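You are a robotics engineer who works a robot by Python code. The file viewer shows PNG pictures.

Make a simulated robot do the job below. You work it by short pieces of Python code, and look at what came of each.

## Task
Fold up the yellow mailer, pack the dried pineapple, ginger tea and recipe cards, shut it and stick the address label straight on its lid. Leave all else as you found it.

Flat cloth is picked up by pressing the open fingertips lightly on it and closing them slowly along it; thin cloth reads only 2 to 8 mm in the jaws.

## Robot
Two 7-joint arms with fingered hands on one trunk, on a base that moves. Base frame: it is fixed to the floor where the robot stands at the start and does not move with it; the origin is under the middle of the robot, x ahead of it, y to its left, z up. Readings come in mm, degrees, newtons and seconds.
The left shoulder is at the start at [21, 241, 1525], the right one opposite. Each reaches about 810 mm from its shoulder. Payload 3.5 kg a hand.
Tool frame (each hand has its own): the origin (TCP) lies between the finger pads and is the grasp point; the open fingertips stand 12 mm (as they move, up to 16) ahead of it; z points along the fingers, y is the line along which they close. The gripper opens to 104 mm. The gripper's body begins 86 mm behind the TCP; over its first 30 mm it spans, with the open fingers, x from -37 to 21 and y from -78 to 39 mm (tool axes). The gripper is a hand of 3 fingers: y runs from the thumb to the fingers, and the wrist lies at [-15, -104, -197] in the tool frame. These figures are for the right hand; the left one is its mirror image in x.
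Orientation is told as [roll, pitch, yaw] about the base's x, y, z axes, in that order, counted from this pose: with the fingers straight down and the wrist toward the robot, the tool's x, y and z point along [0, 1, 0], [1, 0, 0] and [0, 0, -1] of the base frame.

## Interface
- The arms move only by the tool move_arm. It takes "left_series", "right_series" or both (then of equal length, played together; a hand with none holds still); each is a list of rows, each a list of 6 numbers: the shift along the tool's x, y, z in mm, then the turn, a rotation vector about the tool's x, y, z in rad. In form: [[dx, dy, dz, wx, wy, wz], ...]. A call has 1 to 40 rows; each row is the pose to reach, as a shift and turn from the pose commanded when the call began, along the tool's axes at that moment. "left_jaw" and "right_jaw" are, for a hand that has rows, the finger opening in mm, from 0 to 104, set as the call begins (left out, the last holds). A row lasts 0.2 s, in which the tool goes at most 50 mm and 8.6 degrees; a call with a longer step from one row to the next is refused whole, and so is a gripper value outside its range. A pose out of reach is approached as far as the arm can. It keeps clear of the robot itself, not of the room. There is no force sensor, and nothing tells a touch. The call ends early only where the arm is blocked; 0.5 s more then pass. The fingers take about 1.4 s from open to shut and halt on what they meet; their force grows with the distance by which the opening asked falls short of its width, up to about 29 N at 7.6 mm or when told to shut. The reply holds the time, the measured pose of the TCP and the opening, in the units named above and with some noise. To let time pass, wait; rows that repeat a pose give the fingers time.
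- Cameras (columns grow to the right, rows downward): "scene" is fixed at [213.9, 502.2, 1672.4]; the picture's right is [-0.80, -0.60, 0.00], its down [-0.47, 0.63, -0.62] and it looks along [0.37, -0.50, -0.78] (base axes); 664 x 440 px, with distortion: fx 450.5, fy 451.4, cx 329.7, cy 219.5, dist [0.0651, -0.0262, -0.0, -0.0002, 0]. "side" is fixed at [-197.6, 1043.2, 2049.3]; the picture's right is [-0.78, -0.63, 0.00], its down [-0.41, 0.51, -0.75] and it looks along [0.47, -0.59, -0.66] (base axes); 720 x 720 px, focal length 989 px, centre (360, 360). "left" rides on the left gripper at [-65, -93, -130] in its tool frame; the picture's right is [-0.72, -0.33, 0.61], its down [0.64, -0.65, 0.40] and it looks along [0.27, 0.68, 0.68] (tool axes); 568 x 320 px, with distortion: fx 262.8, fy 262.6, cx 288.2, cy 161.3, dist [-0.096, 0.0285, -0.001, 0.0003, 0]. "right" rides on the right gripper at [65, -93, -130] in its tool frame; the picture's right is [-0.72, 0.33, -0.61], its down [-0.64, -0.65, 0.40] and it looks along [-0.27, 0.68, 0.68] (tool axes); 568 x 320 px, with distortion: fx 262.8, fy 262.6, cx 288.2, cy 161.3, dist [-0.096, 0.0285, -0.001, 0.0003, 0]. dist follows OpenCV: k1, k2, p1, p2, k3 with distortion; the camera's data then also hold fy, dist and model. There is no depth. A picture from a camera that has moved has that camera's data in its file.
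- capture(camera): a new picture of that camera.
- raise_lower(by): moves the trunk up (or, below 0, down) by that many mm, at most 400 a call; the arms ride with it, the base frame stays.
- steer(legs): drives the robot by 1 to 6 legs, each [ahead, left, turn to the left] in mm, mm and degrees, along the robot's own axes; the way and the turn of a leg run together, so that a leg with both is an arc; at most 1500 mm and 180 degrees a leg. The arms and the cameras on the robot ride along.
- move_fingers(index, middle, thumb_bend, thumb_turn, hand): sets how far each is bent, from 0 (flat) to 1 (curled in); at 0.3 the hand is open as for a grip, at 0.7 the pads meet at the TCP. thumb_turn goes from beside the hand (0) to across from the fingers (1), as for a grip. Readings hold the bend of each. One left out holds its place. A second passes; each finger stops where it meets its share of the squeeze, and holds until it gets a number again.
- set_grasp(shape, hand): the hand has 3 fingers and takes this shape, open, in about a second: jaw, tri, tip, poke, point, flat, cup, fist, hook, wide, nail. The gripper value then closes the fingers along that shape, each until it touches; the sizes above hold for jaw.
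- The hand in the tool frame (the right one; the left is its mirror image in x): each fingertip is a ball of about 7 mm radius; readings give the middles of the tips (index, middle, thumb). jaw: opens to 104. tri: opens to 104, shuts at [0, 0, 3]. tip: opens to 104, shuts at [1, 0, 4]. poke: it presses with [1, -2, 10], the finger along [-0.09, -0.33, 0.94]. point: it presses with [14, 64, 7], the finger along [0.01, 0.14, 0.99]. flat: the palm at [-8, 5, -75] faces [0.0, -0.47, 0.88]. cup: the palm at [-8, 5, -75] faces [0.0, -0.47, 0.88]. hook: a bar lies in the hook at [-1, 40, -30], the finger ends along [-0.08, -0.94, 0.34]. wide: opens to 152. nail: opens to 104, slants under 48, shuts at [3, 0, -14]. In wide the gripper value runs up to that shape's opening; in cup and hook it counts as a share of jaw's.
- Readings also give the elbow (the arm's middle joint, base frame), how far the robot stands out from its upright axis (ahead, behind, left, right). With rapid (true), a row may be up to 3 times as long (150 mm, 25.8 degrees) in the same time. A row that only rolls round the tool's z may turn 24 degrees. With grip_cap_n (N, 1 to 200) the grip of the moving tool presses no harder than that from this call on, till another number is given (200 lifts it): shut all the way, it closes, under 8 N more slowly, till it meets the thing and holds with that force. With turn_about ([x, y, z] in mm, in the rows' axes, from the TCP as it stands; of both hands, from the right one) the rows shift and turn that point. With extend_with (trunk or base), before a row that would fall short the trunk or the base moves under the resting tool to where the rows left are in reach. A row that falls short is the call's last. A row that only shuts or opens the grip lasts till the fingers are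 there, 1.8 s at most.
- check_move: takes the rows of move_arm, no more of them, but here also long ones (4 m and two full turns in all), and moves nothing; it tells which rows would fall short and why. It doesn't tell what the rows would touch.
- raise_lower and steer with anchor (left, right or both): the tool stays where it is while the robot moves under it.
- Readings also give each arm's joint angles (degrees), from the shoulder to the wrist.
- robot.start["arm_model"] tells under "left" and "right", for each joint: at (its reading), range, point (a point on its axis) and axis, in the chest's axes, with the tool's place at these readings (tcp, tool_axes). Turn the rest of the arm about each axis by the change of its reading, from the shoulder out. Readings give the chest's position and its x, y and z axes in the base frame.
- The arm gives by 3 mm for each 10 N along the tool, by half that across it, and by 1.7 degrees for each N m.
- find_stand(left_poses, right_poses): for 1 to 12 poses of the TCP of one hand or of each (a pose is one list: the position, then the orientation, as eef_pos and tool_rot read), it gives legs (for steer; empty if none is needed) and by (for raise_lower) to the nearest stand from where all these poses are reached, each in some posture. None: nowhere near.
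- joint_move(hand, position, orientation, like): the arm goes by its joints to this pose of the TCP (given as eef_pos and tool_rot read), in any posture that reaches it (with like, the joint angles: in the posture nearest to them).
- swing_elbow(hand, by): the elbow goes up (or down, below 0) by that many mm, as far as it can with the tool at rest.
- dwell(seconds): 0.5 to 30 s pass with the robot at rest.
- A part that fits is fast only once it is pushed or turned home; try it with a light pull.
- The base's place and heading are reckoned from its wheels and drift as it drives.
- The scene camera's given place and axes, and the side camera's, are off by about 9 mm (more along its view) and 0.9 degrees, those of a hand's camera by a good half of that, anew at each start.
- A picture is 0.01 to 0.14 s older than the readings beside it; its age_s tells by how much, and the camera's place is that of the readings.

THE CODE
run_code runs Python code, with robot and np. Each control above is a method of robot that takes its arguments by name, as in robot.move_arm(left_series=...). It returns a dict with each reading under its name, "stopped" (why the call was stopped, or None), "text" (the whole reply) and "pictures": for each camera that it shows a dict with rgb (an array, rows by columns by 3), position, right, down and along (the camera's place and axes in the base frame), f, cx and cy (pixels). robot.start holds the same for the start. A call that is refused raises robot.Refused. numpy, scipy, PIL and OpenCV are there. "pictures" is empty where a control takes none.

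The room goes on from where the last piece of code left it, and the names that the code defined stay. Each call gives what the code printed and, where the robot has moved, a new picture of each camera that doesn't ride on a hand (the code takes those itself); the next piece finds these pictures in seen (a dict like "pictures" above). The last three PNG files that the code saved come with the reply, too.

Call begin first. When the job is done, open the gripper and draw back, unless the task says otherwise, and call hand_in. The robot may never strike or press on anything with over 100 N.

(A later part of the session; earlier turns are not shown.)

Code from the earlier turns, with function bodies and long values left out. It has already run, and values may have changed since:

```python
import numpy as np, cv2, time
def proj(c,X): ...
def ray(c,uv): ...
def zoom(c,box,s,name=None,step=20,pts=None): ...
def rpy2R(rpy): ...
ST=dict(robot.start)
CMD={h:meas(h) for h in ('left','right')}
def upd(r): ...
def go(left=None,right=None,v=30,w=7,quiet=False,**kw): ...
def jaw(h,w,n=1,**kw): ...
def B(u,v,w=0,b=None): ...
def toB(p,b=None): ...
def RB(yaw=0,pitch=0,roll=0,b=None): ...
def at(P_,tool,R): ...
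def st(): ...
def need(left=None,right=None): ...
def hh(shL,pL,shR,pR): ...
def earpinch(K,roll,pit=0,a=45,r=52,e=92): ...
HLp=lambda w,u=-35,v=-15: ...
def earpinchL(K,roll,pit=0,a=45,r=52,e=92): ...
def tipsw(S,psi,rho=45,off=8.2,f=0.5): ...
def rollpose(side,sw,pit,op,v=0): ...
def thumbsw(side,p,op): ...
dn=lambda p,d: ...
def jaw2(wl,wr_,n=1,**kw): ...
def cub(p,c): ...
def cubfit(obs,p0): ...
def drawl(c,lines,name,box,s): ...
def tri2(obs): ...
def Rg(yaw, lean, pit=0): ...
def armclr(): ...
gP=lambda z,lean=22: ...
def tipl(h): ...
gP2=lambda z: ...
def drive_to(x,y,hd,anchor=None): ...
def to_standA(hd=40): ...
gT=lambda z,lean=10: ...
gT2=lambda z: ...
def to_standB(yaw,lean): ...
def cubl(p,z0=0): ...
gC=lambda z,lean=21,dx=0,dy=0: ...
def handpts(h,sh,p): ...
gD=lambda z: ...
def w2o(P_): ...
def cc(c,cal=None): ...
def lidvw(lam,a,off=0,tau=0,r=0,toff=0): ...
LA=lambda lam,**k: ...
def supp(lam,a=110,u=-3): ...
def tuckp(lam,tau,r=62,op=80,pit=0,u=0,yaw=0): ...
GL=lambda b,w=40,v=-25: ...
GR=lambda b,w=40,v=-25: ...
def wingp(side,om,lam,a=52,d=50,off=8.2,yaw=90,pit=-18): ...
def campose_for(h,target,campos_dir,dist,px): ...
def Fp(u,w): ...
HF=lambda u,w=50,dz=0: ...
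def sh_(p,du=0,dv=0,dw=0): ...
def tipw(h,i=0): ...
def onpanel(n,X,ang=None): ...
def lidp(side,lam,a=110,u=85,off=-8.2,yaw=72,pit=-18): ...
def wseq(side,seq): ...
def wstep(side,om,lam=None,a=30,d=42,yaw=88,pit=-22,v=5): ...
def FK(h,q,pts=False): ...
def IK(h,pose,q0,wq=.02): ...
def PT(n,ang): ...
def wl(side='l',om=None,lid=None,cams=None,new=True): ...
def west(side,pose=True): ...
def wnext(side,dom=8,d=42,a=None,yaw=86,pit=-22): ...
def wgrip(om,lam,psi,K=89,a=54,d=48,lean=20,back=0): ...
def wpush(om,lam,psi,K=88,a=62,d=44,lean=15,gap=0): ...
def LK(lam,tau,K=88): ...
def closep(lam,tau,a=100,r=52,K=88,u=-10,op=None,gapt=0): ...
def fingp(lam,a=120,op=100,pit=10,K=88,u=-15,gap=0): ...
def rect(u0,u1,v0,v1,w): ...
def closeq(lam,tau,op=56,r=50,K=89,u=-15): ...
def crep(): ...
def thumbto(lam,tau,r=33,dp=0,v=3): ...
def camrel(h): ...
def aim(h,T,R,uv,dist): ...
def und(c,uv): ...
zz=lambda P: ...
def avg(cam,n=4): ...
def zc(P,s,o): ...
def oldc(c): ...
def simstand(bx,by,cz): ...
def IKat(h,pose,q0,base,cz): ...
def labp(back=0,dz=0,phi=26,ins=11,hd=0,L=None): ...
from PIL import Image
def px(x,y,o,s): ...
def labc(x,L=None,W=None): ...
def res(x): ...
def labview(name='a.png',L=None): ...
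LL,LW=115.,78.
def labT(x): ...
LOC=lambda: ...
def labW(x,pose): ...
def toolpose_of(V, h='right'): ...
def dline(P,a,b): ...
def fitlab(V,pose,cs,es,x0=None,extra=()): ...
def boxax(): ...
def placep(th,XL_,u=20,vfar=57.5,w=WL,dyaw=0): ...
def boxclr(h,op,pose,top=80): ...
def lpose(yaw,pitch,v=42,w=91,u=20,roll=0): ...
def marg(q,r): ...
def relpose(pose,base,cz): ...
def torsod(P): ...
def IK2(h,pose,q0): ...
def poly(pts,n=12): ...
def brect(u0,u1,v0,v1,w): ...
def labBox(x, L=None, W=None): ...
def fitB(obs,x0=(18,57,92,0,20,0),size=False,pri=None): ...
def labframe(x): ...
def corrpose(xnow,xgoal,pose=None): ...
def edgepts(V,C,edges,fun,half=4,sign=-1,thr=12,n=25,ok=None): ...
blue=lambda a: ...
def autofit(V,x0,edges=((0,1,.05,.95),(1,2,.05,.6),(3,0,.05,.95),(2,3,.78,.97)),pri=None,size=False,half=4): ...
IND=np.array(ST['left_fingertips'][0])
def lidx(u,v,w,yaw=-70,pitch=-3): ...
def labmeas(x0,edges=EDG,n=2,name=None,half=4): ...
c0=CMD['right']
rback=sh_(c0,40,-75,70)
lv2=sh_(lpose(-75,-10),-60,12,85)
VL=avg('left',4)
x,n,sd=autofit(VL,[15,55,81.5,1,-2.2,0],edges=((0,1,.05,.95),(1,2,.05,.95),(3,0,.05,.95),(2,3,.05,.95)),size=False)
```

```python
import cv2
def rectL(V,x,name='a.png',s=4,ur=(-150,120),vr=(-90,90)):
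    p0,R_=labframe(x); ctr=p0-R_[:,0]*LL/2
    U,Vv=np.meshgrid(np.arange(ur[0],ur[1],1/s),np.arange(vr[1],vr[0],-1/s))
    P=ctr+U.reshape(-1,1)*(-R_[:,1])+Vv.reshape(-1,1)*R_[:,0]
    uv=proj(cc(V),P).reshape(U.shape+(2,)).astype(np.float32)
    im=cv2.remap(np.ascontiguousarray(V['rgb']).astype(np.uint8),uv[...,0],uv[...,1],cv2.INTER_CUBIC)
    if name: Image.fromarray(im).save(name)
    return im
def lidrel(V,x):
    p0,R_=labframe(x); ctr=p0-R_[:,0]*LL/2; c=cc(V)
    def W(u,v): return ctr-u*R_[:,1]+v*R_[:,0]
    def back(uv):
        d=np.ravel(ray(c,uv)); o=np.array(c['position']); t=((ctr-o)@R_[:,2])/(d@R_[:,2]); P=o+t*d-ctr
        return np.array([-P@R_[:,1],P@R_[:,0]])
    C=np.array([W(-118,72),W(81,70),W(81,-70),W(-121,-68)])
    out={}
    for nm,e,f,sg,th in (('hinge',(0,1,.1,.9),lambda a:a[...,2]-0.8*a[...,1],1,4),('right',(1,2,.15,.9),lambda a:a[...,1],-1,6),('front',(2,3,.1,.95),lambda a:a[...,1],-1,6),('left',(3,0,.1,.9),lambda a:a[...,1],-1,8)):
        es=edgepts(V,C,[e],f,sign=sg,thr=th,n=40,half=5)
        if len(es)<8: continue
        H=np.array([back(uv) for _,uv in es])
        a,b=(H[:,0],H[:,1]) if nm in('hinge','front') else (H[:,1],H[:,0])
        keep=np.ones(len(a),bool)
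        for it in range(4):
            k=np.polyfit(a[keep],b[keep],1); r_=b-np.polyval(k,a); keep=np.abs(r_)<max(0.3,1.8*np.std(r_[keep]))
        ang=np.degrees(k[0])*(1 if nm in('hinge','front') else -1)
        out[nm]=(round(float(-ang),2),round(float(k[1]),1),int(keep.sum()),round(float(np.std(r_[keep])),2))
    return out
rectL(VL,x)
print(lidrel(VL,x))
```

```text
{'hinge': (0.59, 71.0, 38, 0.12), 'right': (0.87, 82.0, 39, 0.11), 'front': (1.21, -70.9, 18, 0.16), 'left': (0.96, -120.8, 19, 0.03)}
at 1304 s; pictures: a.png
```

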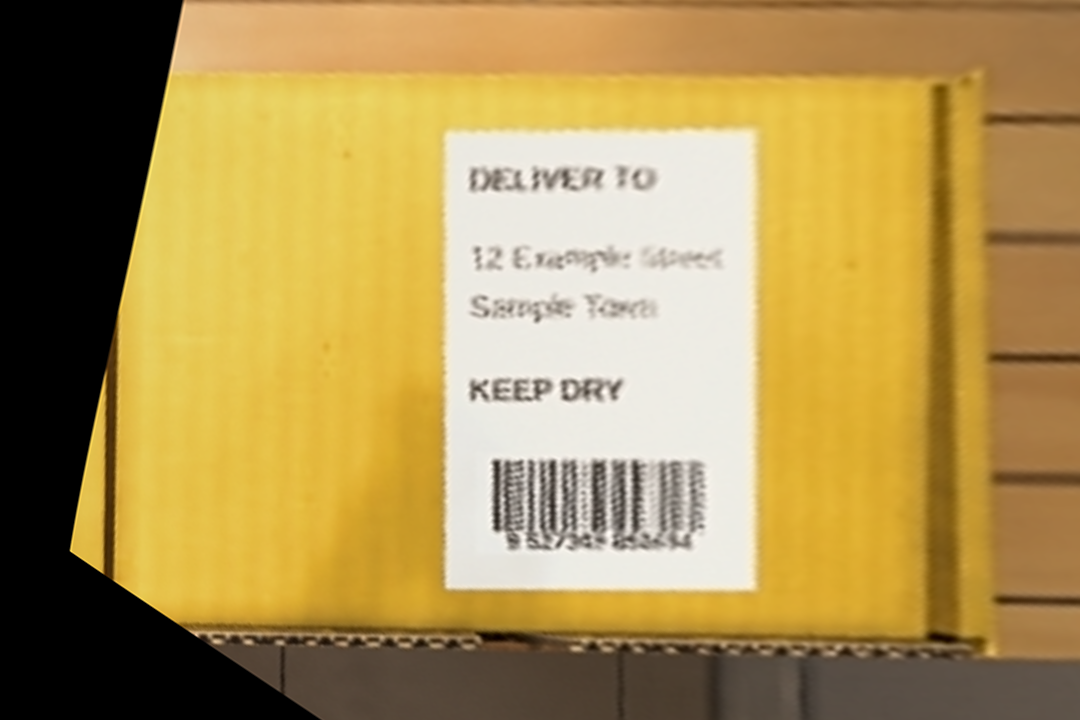

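```python
rpark=(np.array([380,-110,985.]),rpy2R([0,-64,-10]))
print(need(right=[rpark]))
go(right=[rpark],v=25,right_jaw=60,grip_cap_n=200)
print(ST['right_joint angles'],armclr())
XLAB=x.copy()
def labpt(a,b):
    # a: to the right of the label centre, b: away from the robot
    p0,R_=labframe(XLAB); return toB(p0-R_[:,0]*(LL/2-b)-a*R_[:,1])
PTS=[(0,0),(0,42),(-27,44),(27,44),(27,0),(27,-44),(0,-44),(-27,-44),(-27,0)]
for a,b in PTS:
    q=labpt(a,b); l=lidx(q[0],q[1]-3,q[2]+3)
    print((a,b),q.round(1),need(left=[l]),hh(0,l,60,CMD['right'])[0])
q=labpt(0,0)
go(left=[lidx(q[0],q[1],q[2]+35),lidx(q[0],q[1],q[2]+12)],v=15,w=4)
for d in (7,5,3,1.5):
    go(left=[lidx(q[0],q[1],q[2]+d)],v=2,quiet=True)
    print(d,(toB(tipw('left',0))-q).round(1),(np.array(ST['left_eef_pos'])-CMD['left'][0]).round(1),ST['left_fingertips'])
upd(robot.dwell(seconds=1.0))
VL=avg('left',2); zoom(VL,(220,20,568,320),3,'a.png')
```

```text
True
right [ 377.6 -113.5  984.5] [  0.4 -64.1 -10.5] err [-2.4 -3.5 -0.5] [ 0.2 -0.1 -0.1] w 60.7
[2.4, 57.9, -23.6, 132.0, -58.5, -44.9, 99.9] {'elbow': [-87.0, -227.0, 989.0], 'disp': 459, 'box': 294, 'wall': 361}
(0, 0) [15.3 -3.1 78.5] True 205
(0, 42) [14.4 38.9 79.9] True 223
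(-27, 44) [-12.6  40.3  80.4] True 246
(27, 44) [41.4 41.5 79.6] True 202
(27, 0) [42.3 -2.5 78.1] True 181
(27, -44) [ 43.3 -46.4  76.7] True 166
(0, -44) [ 16.3 -47.   77.1] True 188
(-27, -44) [-10.7 -47.6  77.5] True 203
(-27, 0) [-11.7  -3.7  79. ] True 230
left [472.2 119.8 856.6] [  0.1  -3.  -73.7] err [ 0.7 -1.3 -0.8] [ 0.  -0.1 -0.3] w 0.4
7 [-0.5 -1.1  7.7] [ 0.5 -1.3 -0.1] [[-6.2, 1.8, 2.8], [12.4, 4.5, 3.3], [2.9, 2.4, 0.4]]
5 [-0.6 -1.2  7.6] [ 0.4 -1.2  1.8] [[-6.2, 1.8, 2.8], [12.4, 4.5, 3.3], [2.9, 2.4, 0.4]]
3 [-0.3 -1.1  7.4] [ 0.5 -1.5  3.6] [[-6.2, 1.8, 2.8], [12.4, 2.8, 2.8], [2.9, 2.4, 0.4]]
1.5 [-0.3 -1.1  7.4] [ 0.5 -1.5  5.1] [[-6.2, 1.8, 2.8], [12.4, 2.8, 2.8], [2.9, 2.4, 0.4]]
at 1312 s; pictures: scene, side, a.png
```

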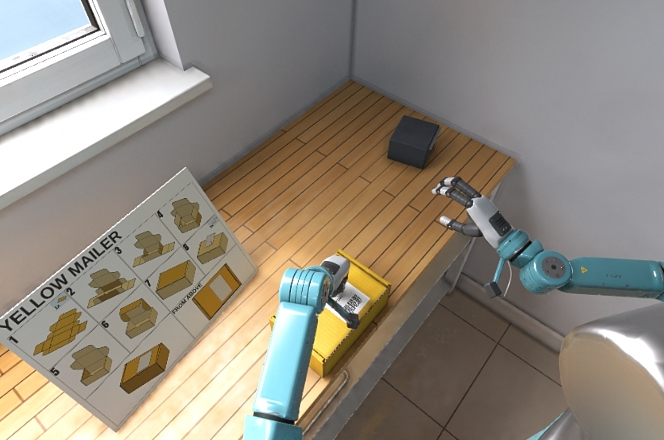

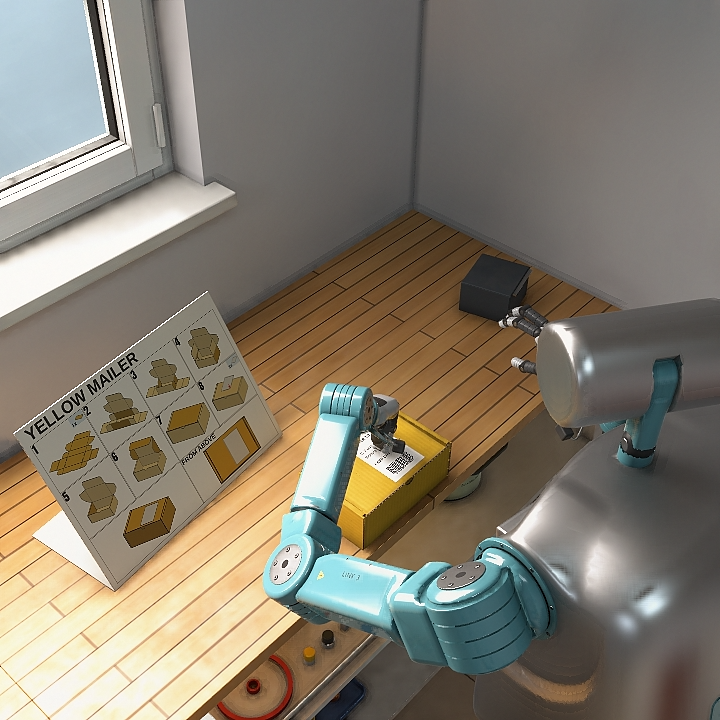

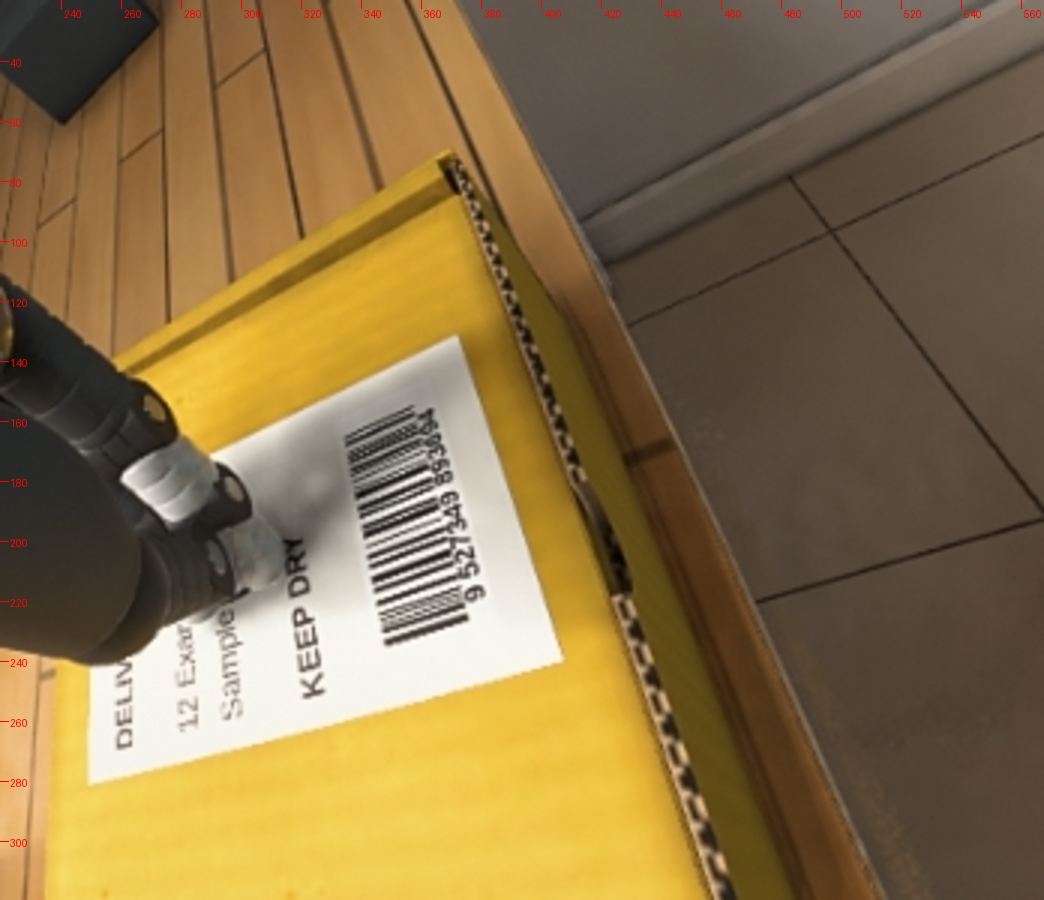

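```python
def dab(a,b,d=2.3):
    q=labpt(a,b); up=CMD['left']
    go(left=[(up[0]*np.array([1,1,0])+np.array([0,0,B(0,0,q[2]+17)[2]+IND[2]]),up[1])],v=5,quiet=True)
    go(left=[lidx(q[0],q[1],q[2]+17),lidx(q[0],q[1],q[2]+10)],v=12,quiet=True)
    go(left=[lidx(q[0],q[1],q[2]+d)],v=2.5,quiet=True)
    upd(robot.dwell(seconds=0.8))
    print((a,b),(toB(tipw('left',0))-q).round(1),(np.array(ST['left_eef_pos'])-CMD['left'][0]).round(1))
for a,b in [(2,35),(-24,35),(28,35),(28,-8),(28,-46),(2,-46),(-24,-46),(-24,-8)]:
    dab(a,b)
q=labpt(-24,-8)
go(left=[lidx(q[0],q[1],q[2]+18)],v=4,quiet=True)
go(left=[lidx(q[0]-5,q[1]+15,q[2]+50),lv2],v=15,w=4)
VL=avg('left',4)
x,n,sd=autofit(VL,XLAB,edges=((0,1,.05,.95),(1,2,.05,.95),(3,0,.05,.95),(2,3,.05,.95))); print(x.round(2).tolist(),n,sd)
rectL(VL,x); print(lidrel(VL,x))
zoom(VL,(280,0,568,320),4,'b.png')
```

```text
(2, 35) [-2.4 -2.   8.7] [-0.2 -0.8  5.9]
(-24, 35) [-2.5 -1.3  7.6] [ 0.2 -1.2  4.3]
(28, 35) [-3.8 -2.2  7.6] [0.2 0.1 4.2]
(28, -8) [-2.8 -2.5  7.8] [-0.1 -0.9  4.4]
(28, -46) [-2.5 -1.5  9.2] [ 0.3 -1.   4.5]
(2, -46) [-2.9 -2.9  9.2] [-0.2 -0.9  5.2]
(-24, -46) [-3.5 -2.1  8.3] [ 0.2 -0.3  4.7]
(-24, -8) [-1.7 -1.1  7.5] [ 1.  -2.1  3.8]
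left [524.4 171.7 941.5] [  0.  -10.1 -78.6] err [-0.8  1.1 -0.7] [-0.1 -0.  -0.2] w 0.4
[14.81, 54.17, 81.98, 1.16, -1.96, 0.81] 100 0.10839679535106898
{'hinge': (0.55, 71.0, 35, 0.15), 'right': (0.88, 81.9, 40, 0.1), 'front': (1.14, -70.9, 17, 0.16), 'left': (1.01, -120.8, 23, 0.03)}
at 1350 s; pictures: scene, side, a.png, b.png
```

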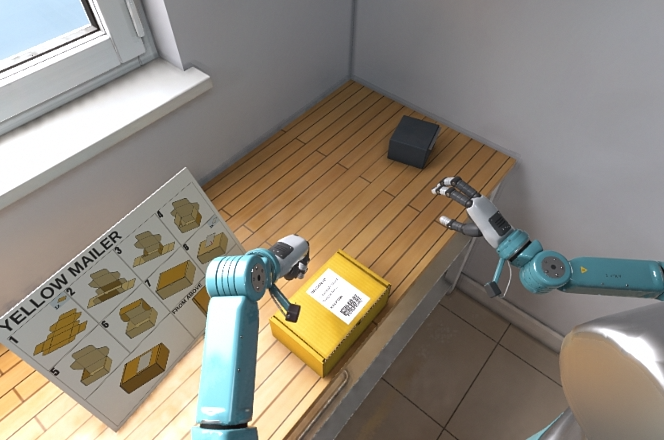

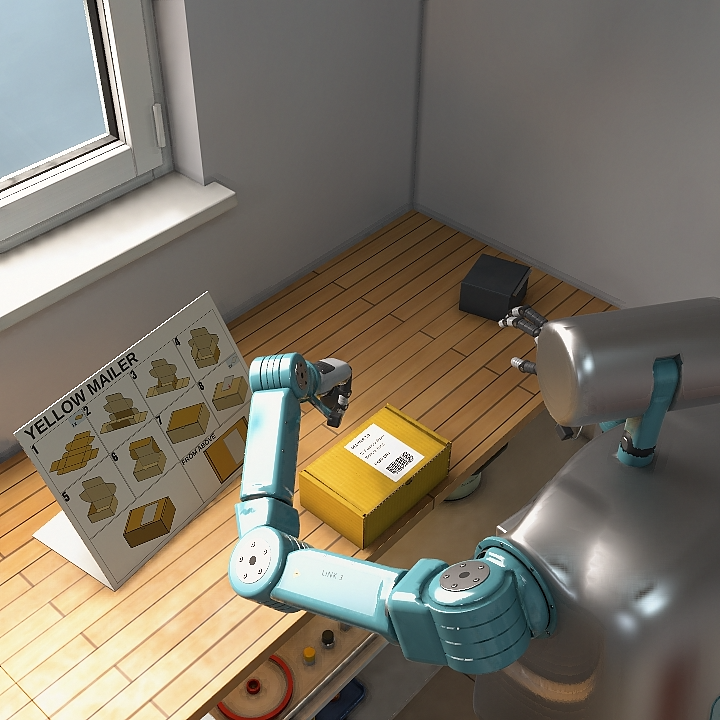

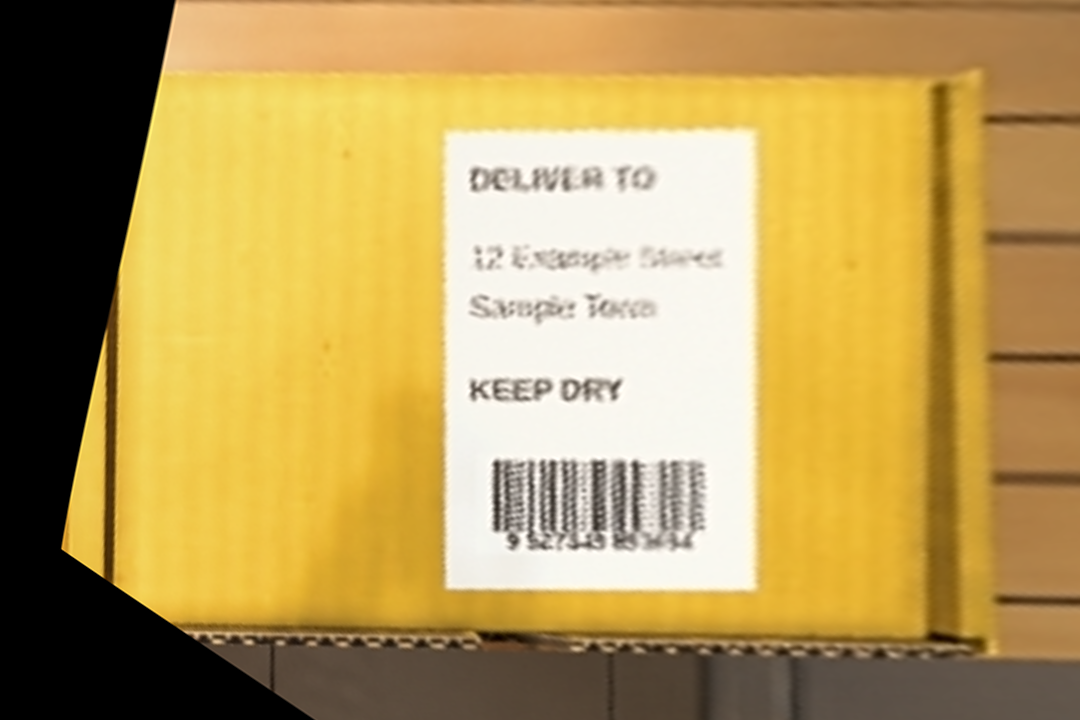

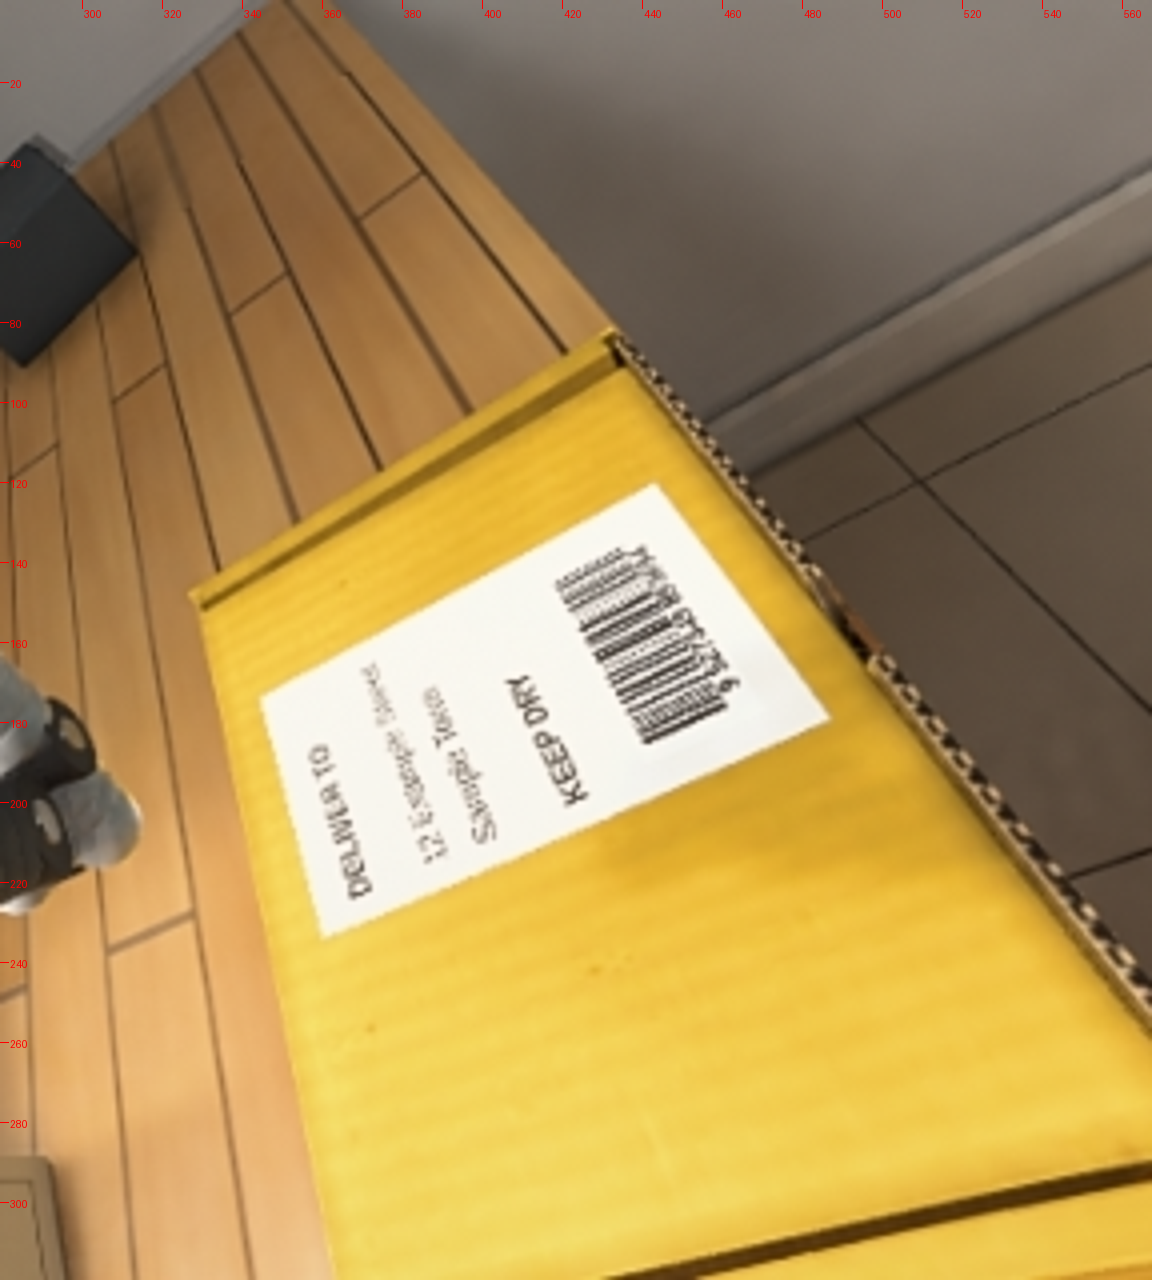

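```python
XLAB=x.copy()
jaw('left',46,n=2,grip_cap_n=6)
T=np.array(ST['left_fingertips']); print(T)
def lmid(u,v,w,yaw=-80,pitch=1): return at(B(u,v,w),np.array([0,0,3.2]),RB(yaw,pitch))
print(need(left=[lmid(-30,-3,110),lmid(-30,-3,83)]),boxclr('left',46,lmid(-30,-3,86),top=79))
go(left=[lmid(-30,-3,115),lmid(-30,-3,92)],v=12,w=3)
for w in (87.5,86,84.5):
    go(left=[lmid(-30,-3,w)],v=2,quiet=True)
    print(w,[toB(tipw('left',i)).round(1).tolist() for i in range(3)],(np.array(ST['left_eef_pos'])-CMD['left'][0]).round(1))
VA=avg('left',2); zoom(VA,(180,20,568,320),3,'a.png')
```

```text
[[ -6.6  30.3   3.8]
 [ 10.8  29.5   4.5]
 [ -0.5 -30.9   2.7]]
True ([('mid2', -1.3), ('midT', -1.3), ('indT', -1.2), ('ind2', -1.2)], (np.str_('mid2'), 79.0))
left [471.1 160.4 857.2] [  0.1   1.1 -83.7] err [ 0.7 -0.4 -1.3] [ 0.1 -0.1 -0.3] w 44.3
87.5 [[2.0, -3.8, 87.1], [-1.8, 13.3, 86.5], [-59.4, -8.1, 89.2]] [ 0.6 -1.   0.7]
86 [[1.8, -3.8, 86.3], [-2.0, 13.3, 85.7], [-59.6, -8.1, 88.2]] [ 0.6 -0.8  1.3]
84.5 [[0.1, -3.2, 85.8], [-2.1, 14.2, 86.5], [-59.2, -7.5, 88.0]] [ 1.1 -1.2  2.7]
at 1355 s; pictures: scene, side, a.png
```

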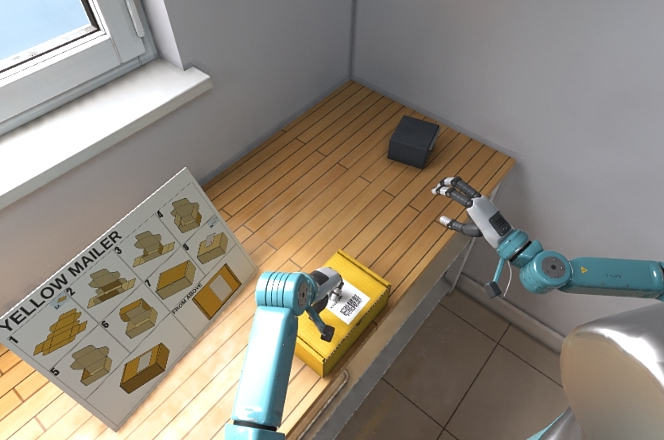

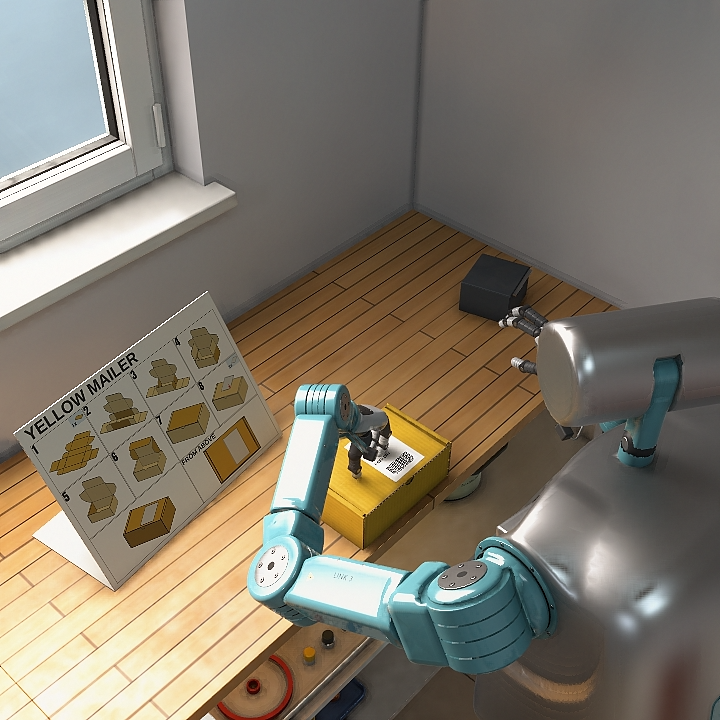

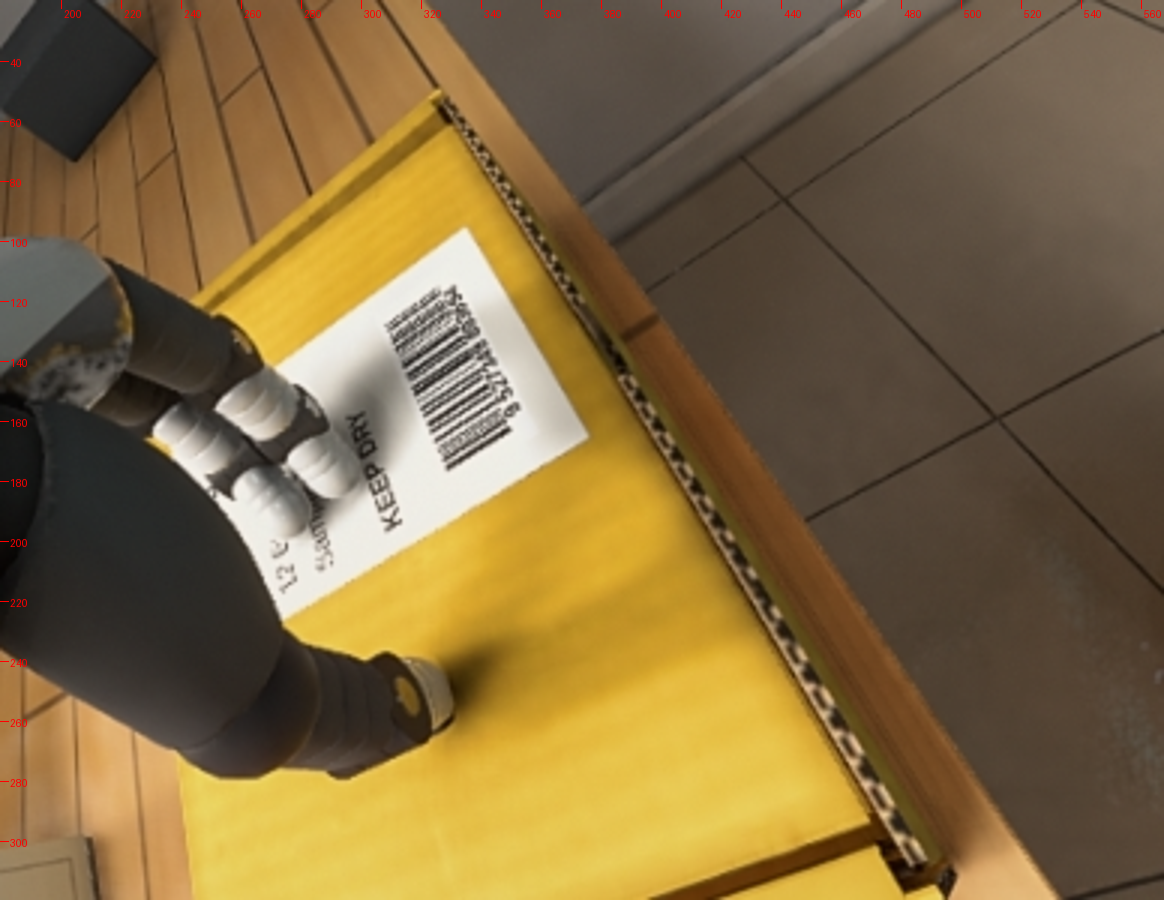

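```python
go(left=[lmid(-30,-3,84.5,pitch=-1.3)],v=2,w=1,quiet=True)
print([toB(tipw('left',i)).round(1).tolist() for i in range(3)],(np.array(ST['left_eef_pos'])-CMD['left'][0]).round(1))
VA=avg('left',2)
jaw('left',38,n=3,grip_cap_n=12)
print(ST['left_grip_width'],[toB(tipw('left',i)).round(1).tolist() for i in range(3)],(np.array(ST['left_eef_pos'])-CMD['left'][0]).round(1))
VB=avg('left',2)
zoom(VA,(220,40,500,320),4,'a.png'); zoom(VB,(220,40,500,320),4,'b.png')
```

```text
[[0.3, -3.0, 86.3], [-2.8, 13.6, 87.0], [-60.3, -7.7, 87.0]] [ 1.1 -0.2  2.6]
37.7 [[-1.2, -4.4, 87.4], [-3.6, 11.9, 88.1], [-53.9, -7.6, 87.8]] [-0.6 -1.9  3. ]
at 1358 s; pictures: scene, side, a.png, b.png
```

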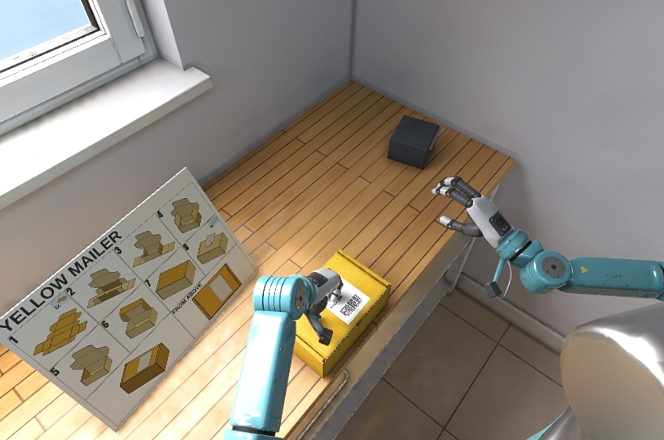

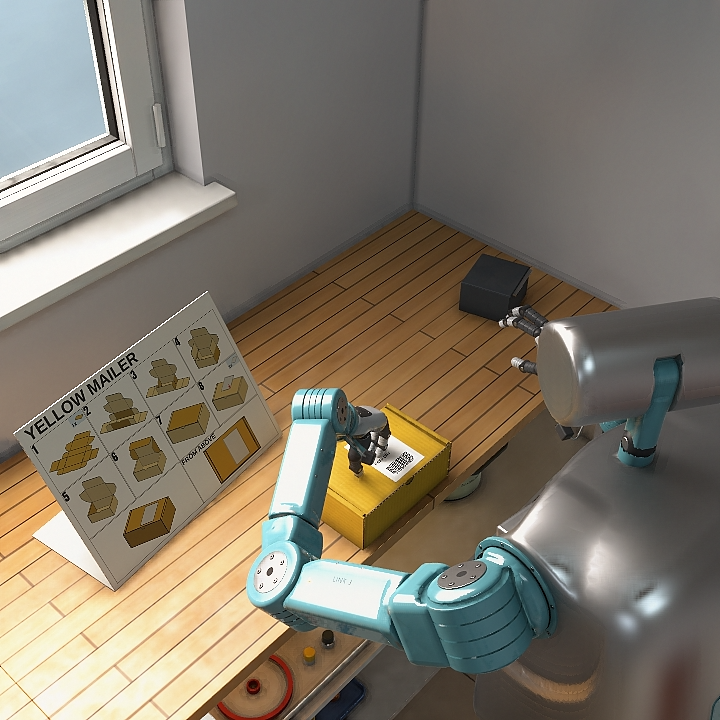

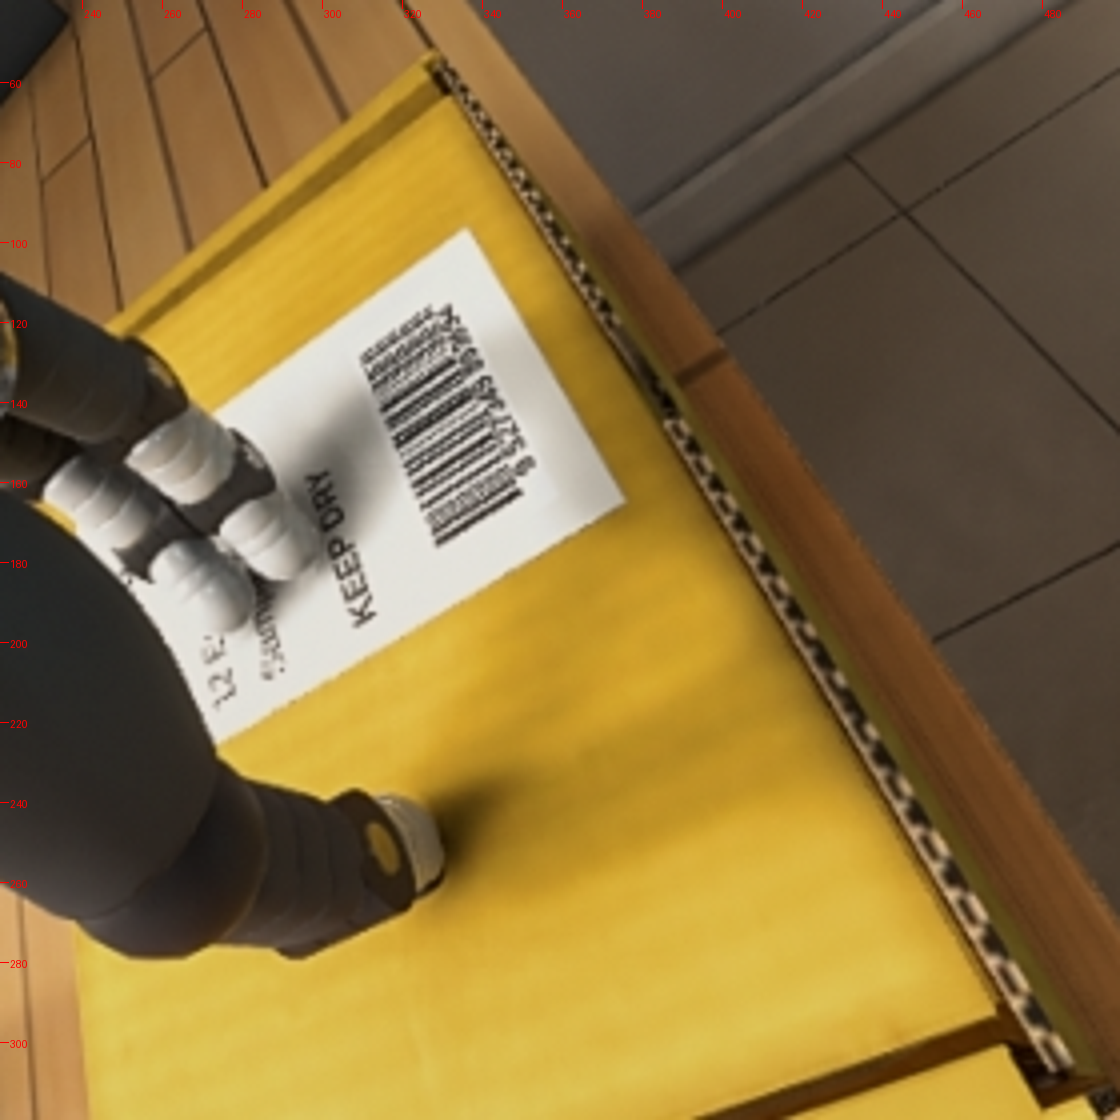

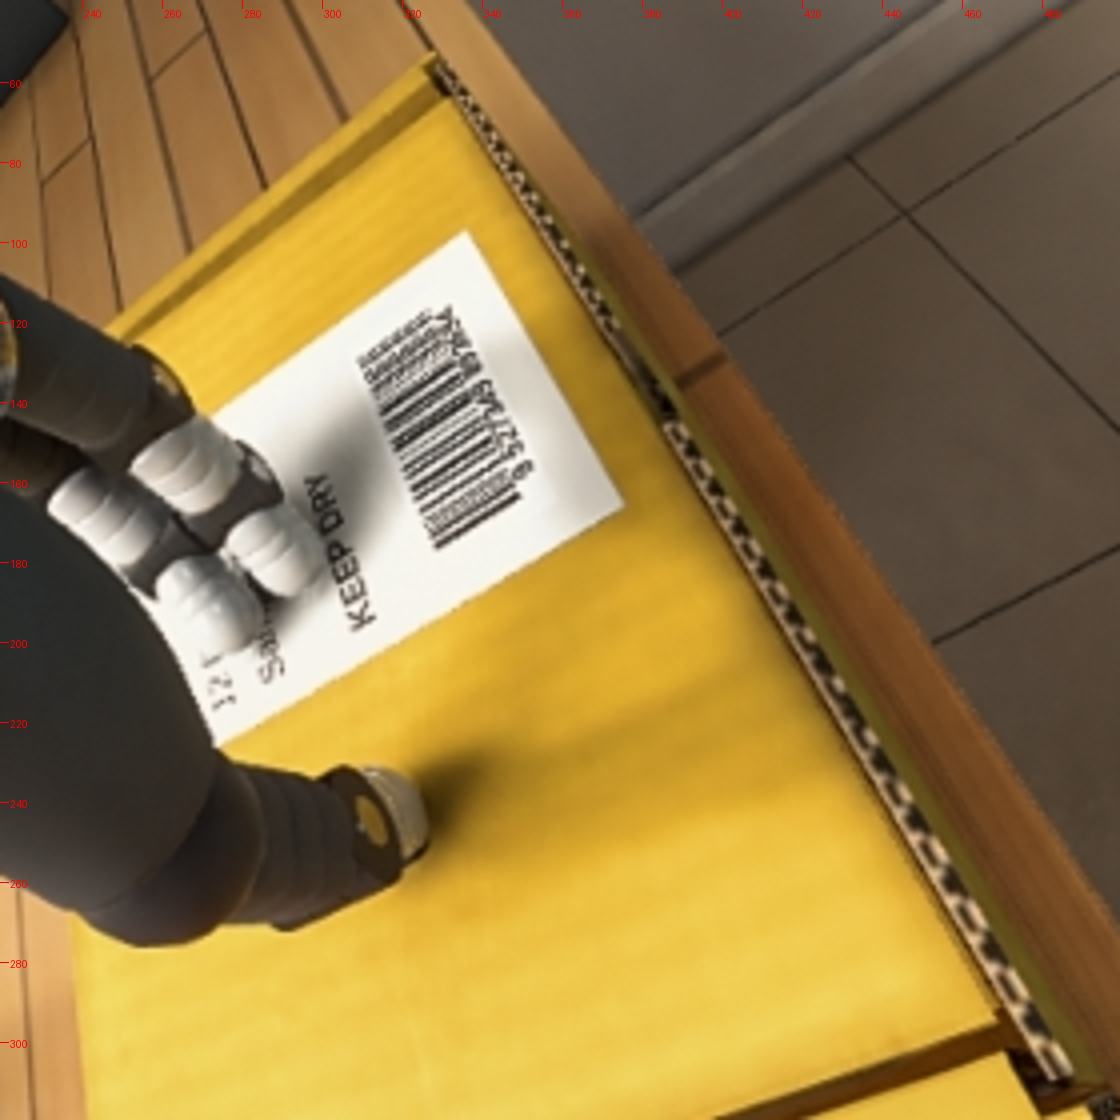

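```python
jaw('left',26,n=3,grip_cap_n=12)
print(ST['left_grip_width'],[toB(tipw('left',i)).round(1).tolist() for i in range(3)],(np.array(ST['left_eef_pos'])-CMD['left'][0]).round(1))
VB=avg('left',2); zoom(VB,(220,40,500,320),4,'b.png')
go(left=[lmid(-30,-3,96,pitch=-1.3)],v=3,quiet=True)
go(left=[lmid(-32,5,125),lv2],v=15,w=4)
VL=avg('left',4)
x,n,sd=autofit(VL,XLAB,edges=((0,1,.05,.95),(1,2,.05,.95),(3,0,.05,.95),(2,3,.05,.95))); print(x.round(2).tolist(),n,sd)
rectL(VL,x); print(lidrel(VL,x))
```

```text
24.9 [[-7.4, -5.9, 86.8], [-11.1, 11.2, 86.6], [-48.4, -6.8, 87.0]] [-0.5 -2.   3. ]
left [524.5 170.  940.6] [ -0.1 -10.  -78.7] err [-0.7 -0.6 -1.6] [-0.   0.1 -0.3] w 24.6
[13.41, 54.83, 81.4, 1.2, -2.02, 0.92] 100 0.10812602228901139
{'hinge': (0.47, 71.0, 36, 0.13), 'right': (0.84, 81.9, 39, 0.12), 'front': (1.18, -71.0, 21, 0.23), 'left': (0.91, -120.8, 20, 0.03)}
at 1363 s; pictures: scene, side, b.png, a.png
```

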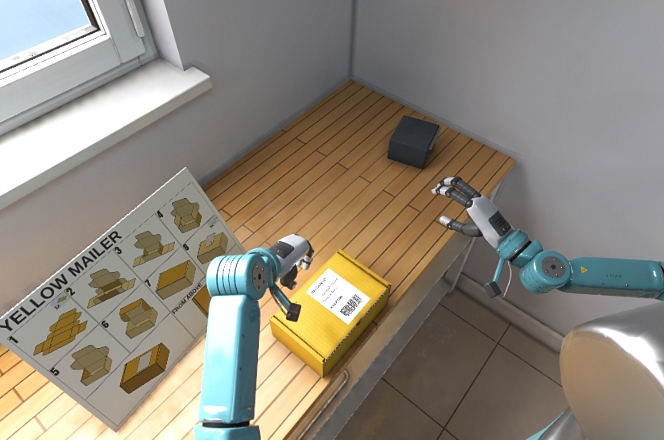

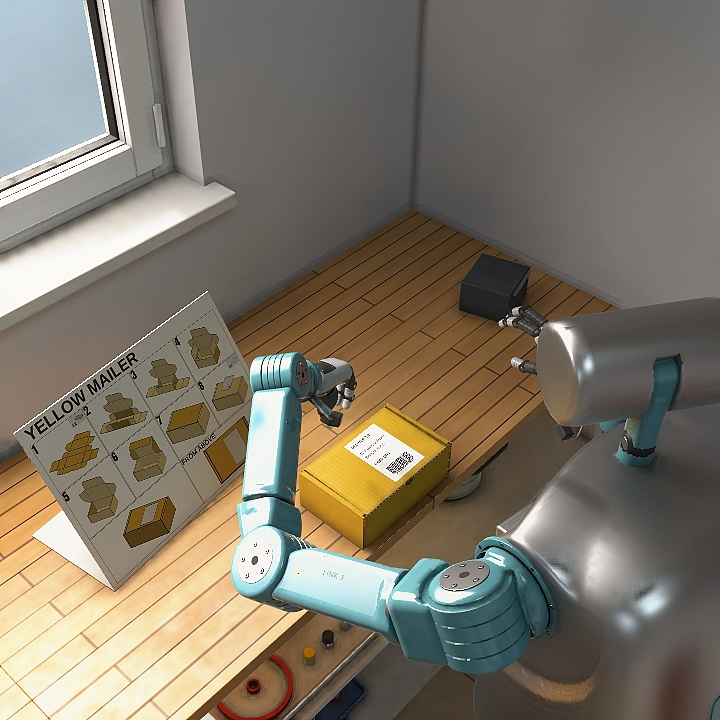

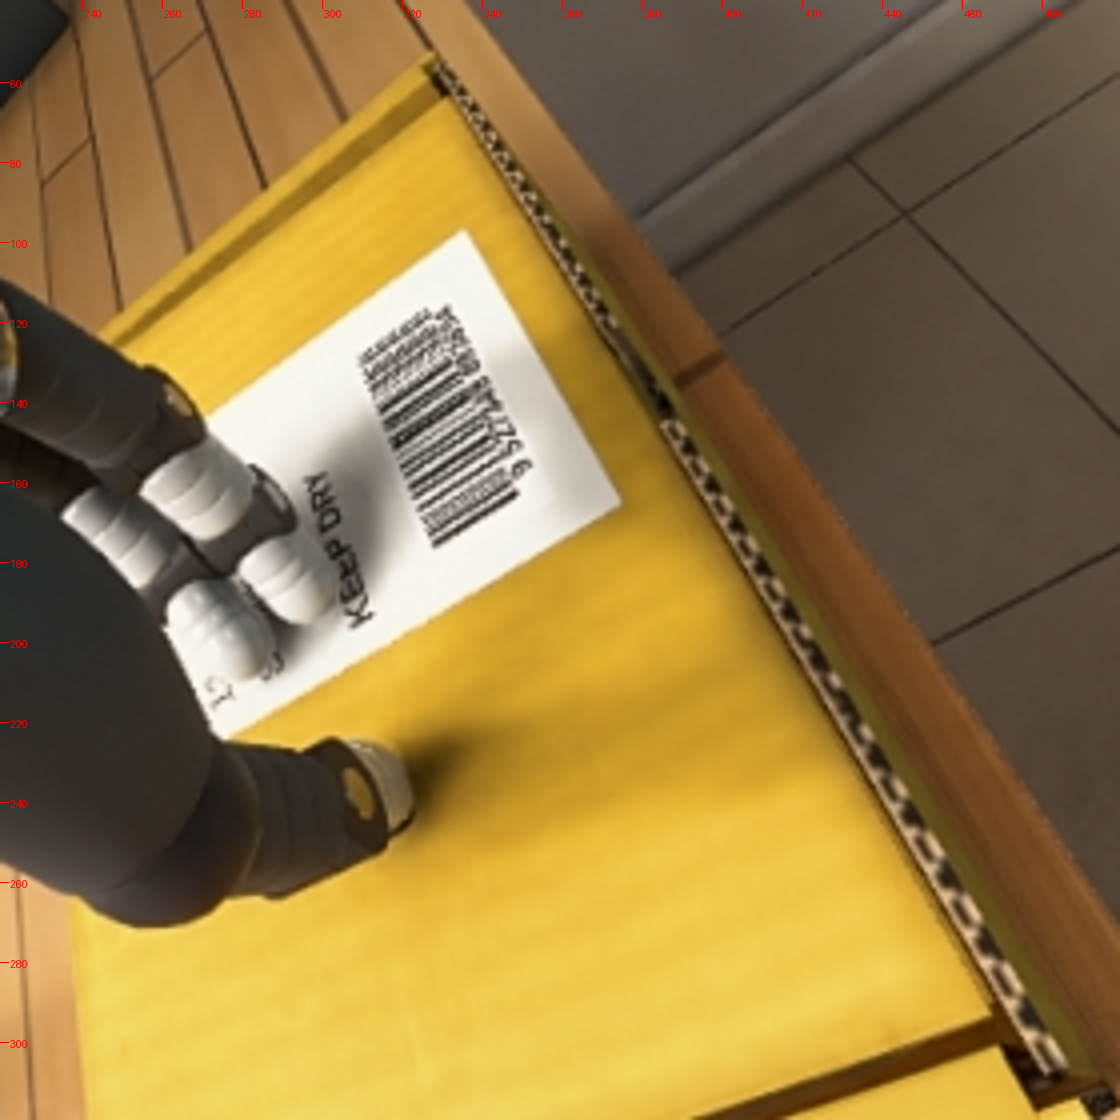

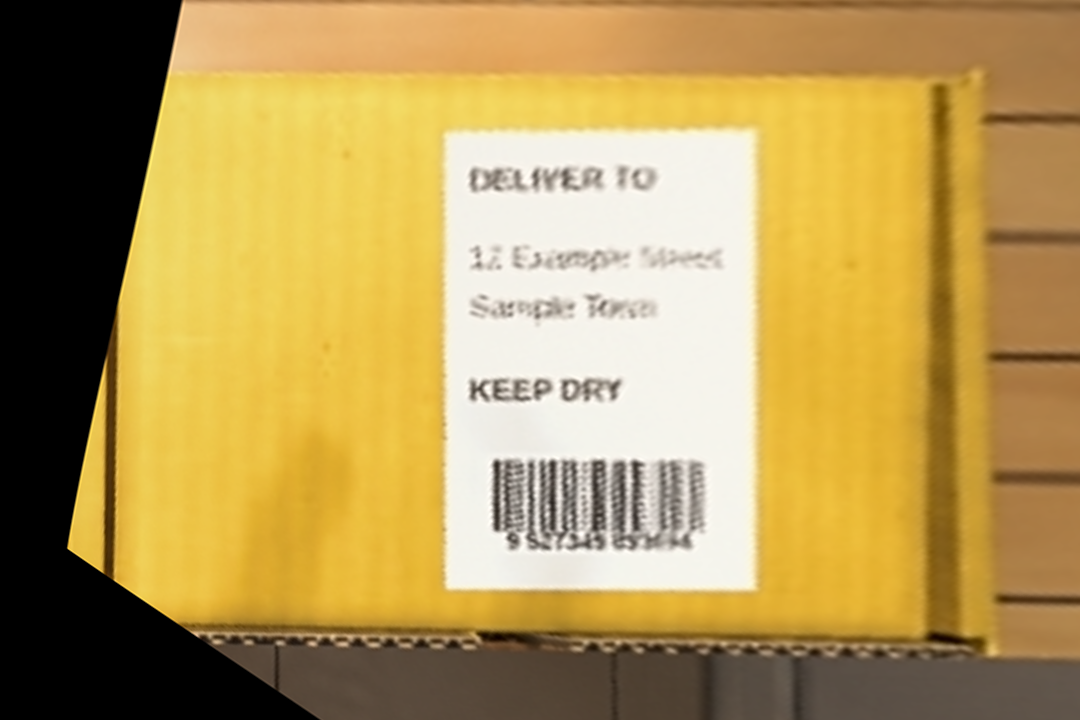

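```python
lpark=(np.array([370,440,1010.]),RB(-45,-10))
print(need(left=[sh_(lv2,-60,-20,60),lpark]))
go(left=[sh_(lv2,-60,-20,60),lpark],right=[CMD['right'],(np.array([345,-110,1000.]),CMD['right'][1])],v=25,left_jaw=90,right_jaw=90,grip_cap_n=200)
Sa=avg('scene',3)
upd(robot.dwell(seconds=10))
Sb=avg('scene',3); Db=avg('side',3)
print(ST['left_grip_width'],ST['right_grip_width'],ST['left_eef_pos'],ST['right_eef_pos'])
s0=robot.start['pictures']['scene']['rgb']
Image.fromarray(np.vstack([s0,Sb['rgb'].astype(np.uint8)])).resize((996,1320)).save('a.png')
zoom(Sb,(250,230,410,390),7,'b.png')
d0=robot.start['pictures']['side']['rgb']
Image.fromarray(np.hstack([d0,Db['rgb'].astype(np.uint8)])).save('c.png')
```

```text
True
left [ 371.3  439.9 1009.1] [  0.  -10.  -48.5] err [ 1.3 -0.1 -0.9] [ 0.   0.  -0.1] w 90.5
right [ 345.5 -111.9  999.3] [  0.2 -64.3 -10.4] err [ 0.5 -1.9 -0.7] [ 0.  -0.3 -0.2] w 91.6
90.5 91.6 [371.6, 439.9, 1009.3] [345.5, -111.7, 999.6]
at 1376 s; pictures: scene, side, a.png, b.png, c.png
```

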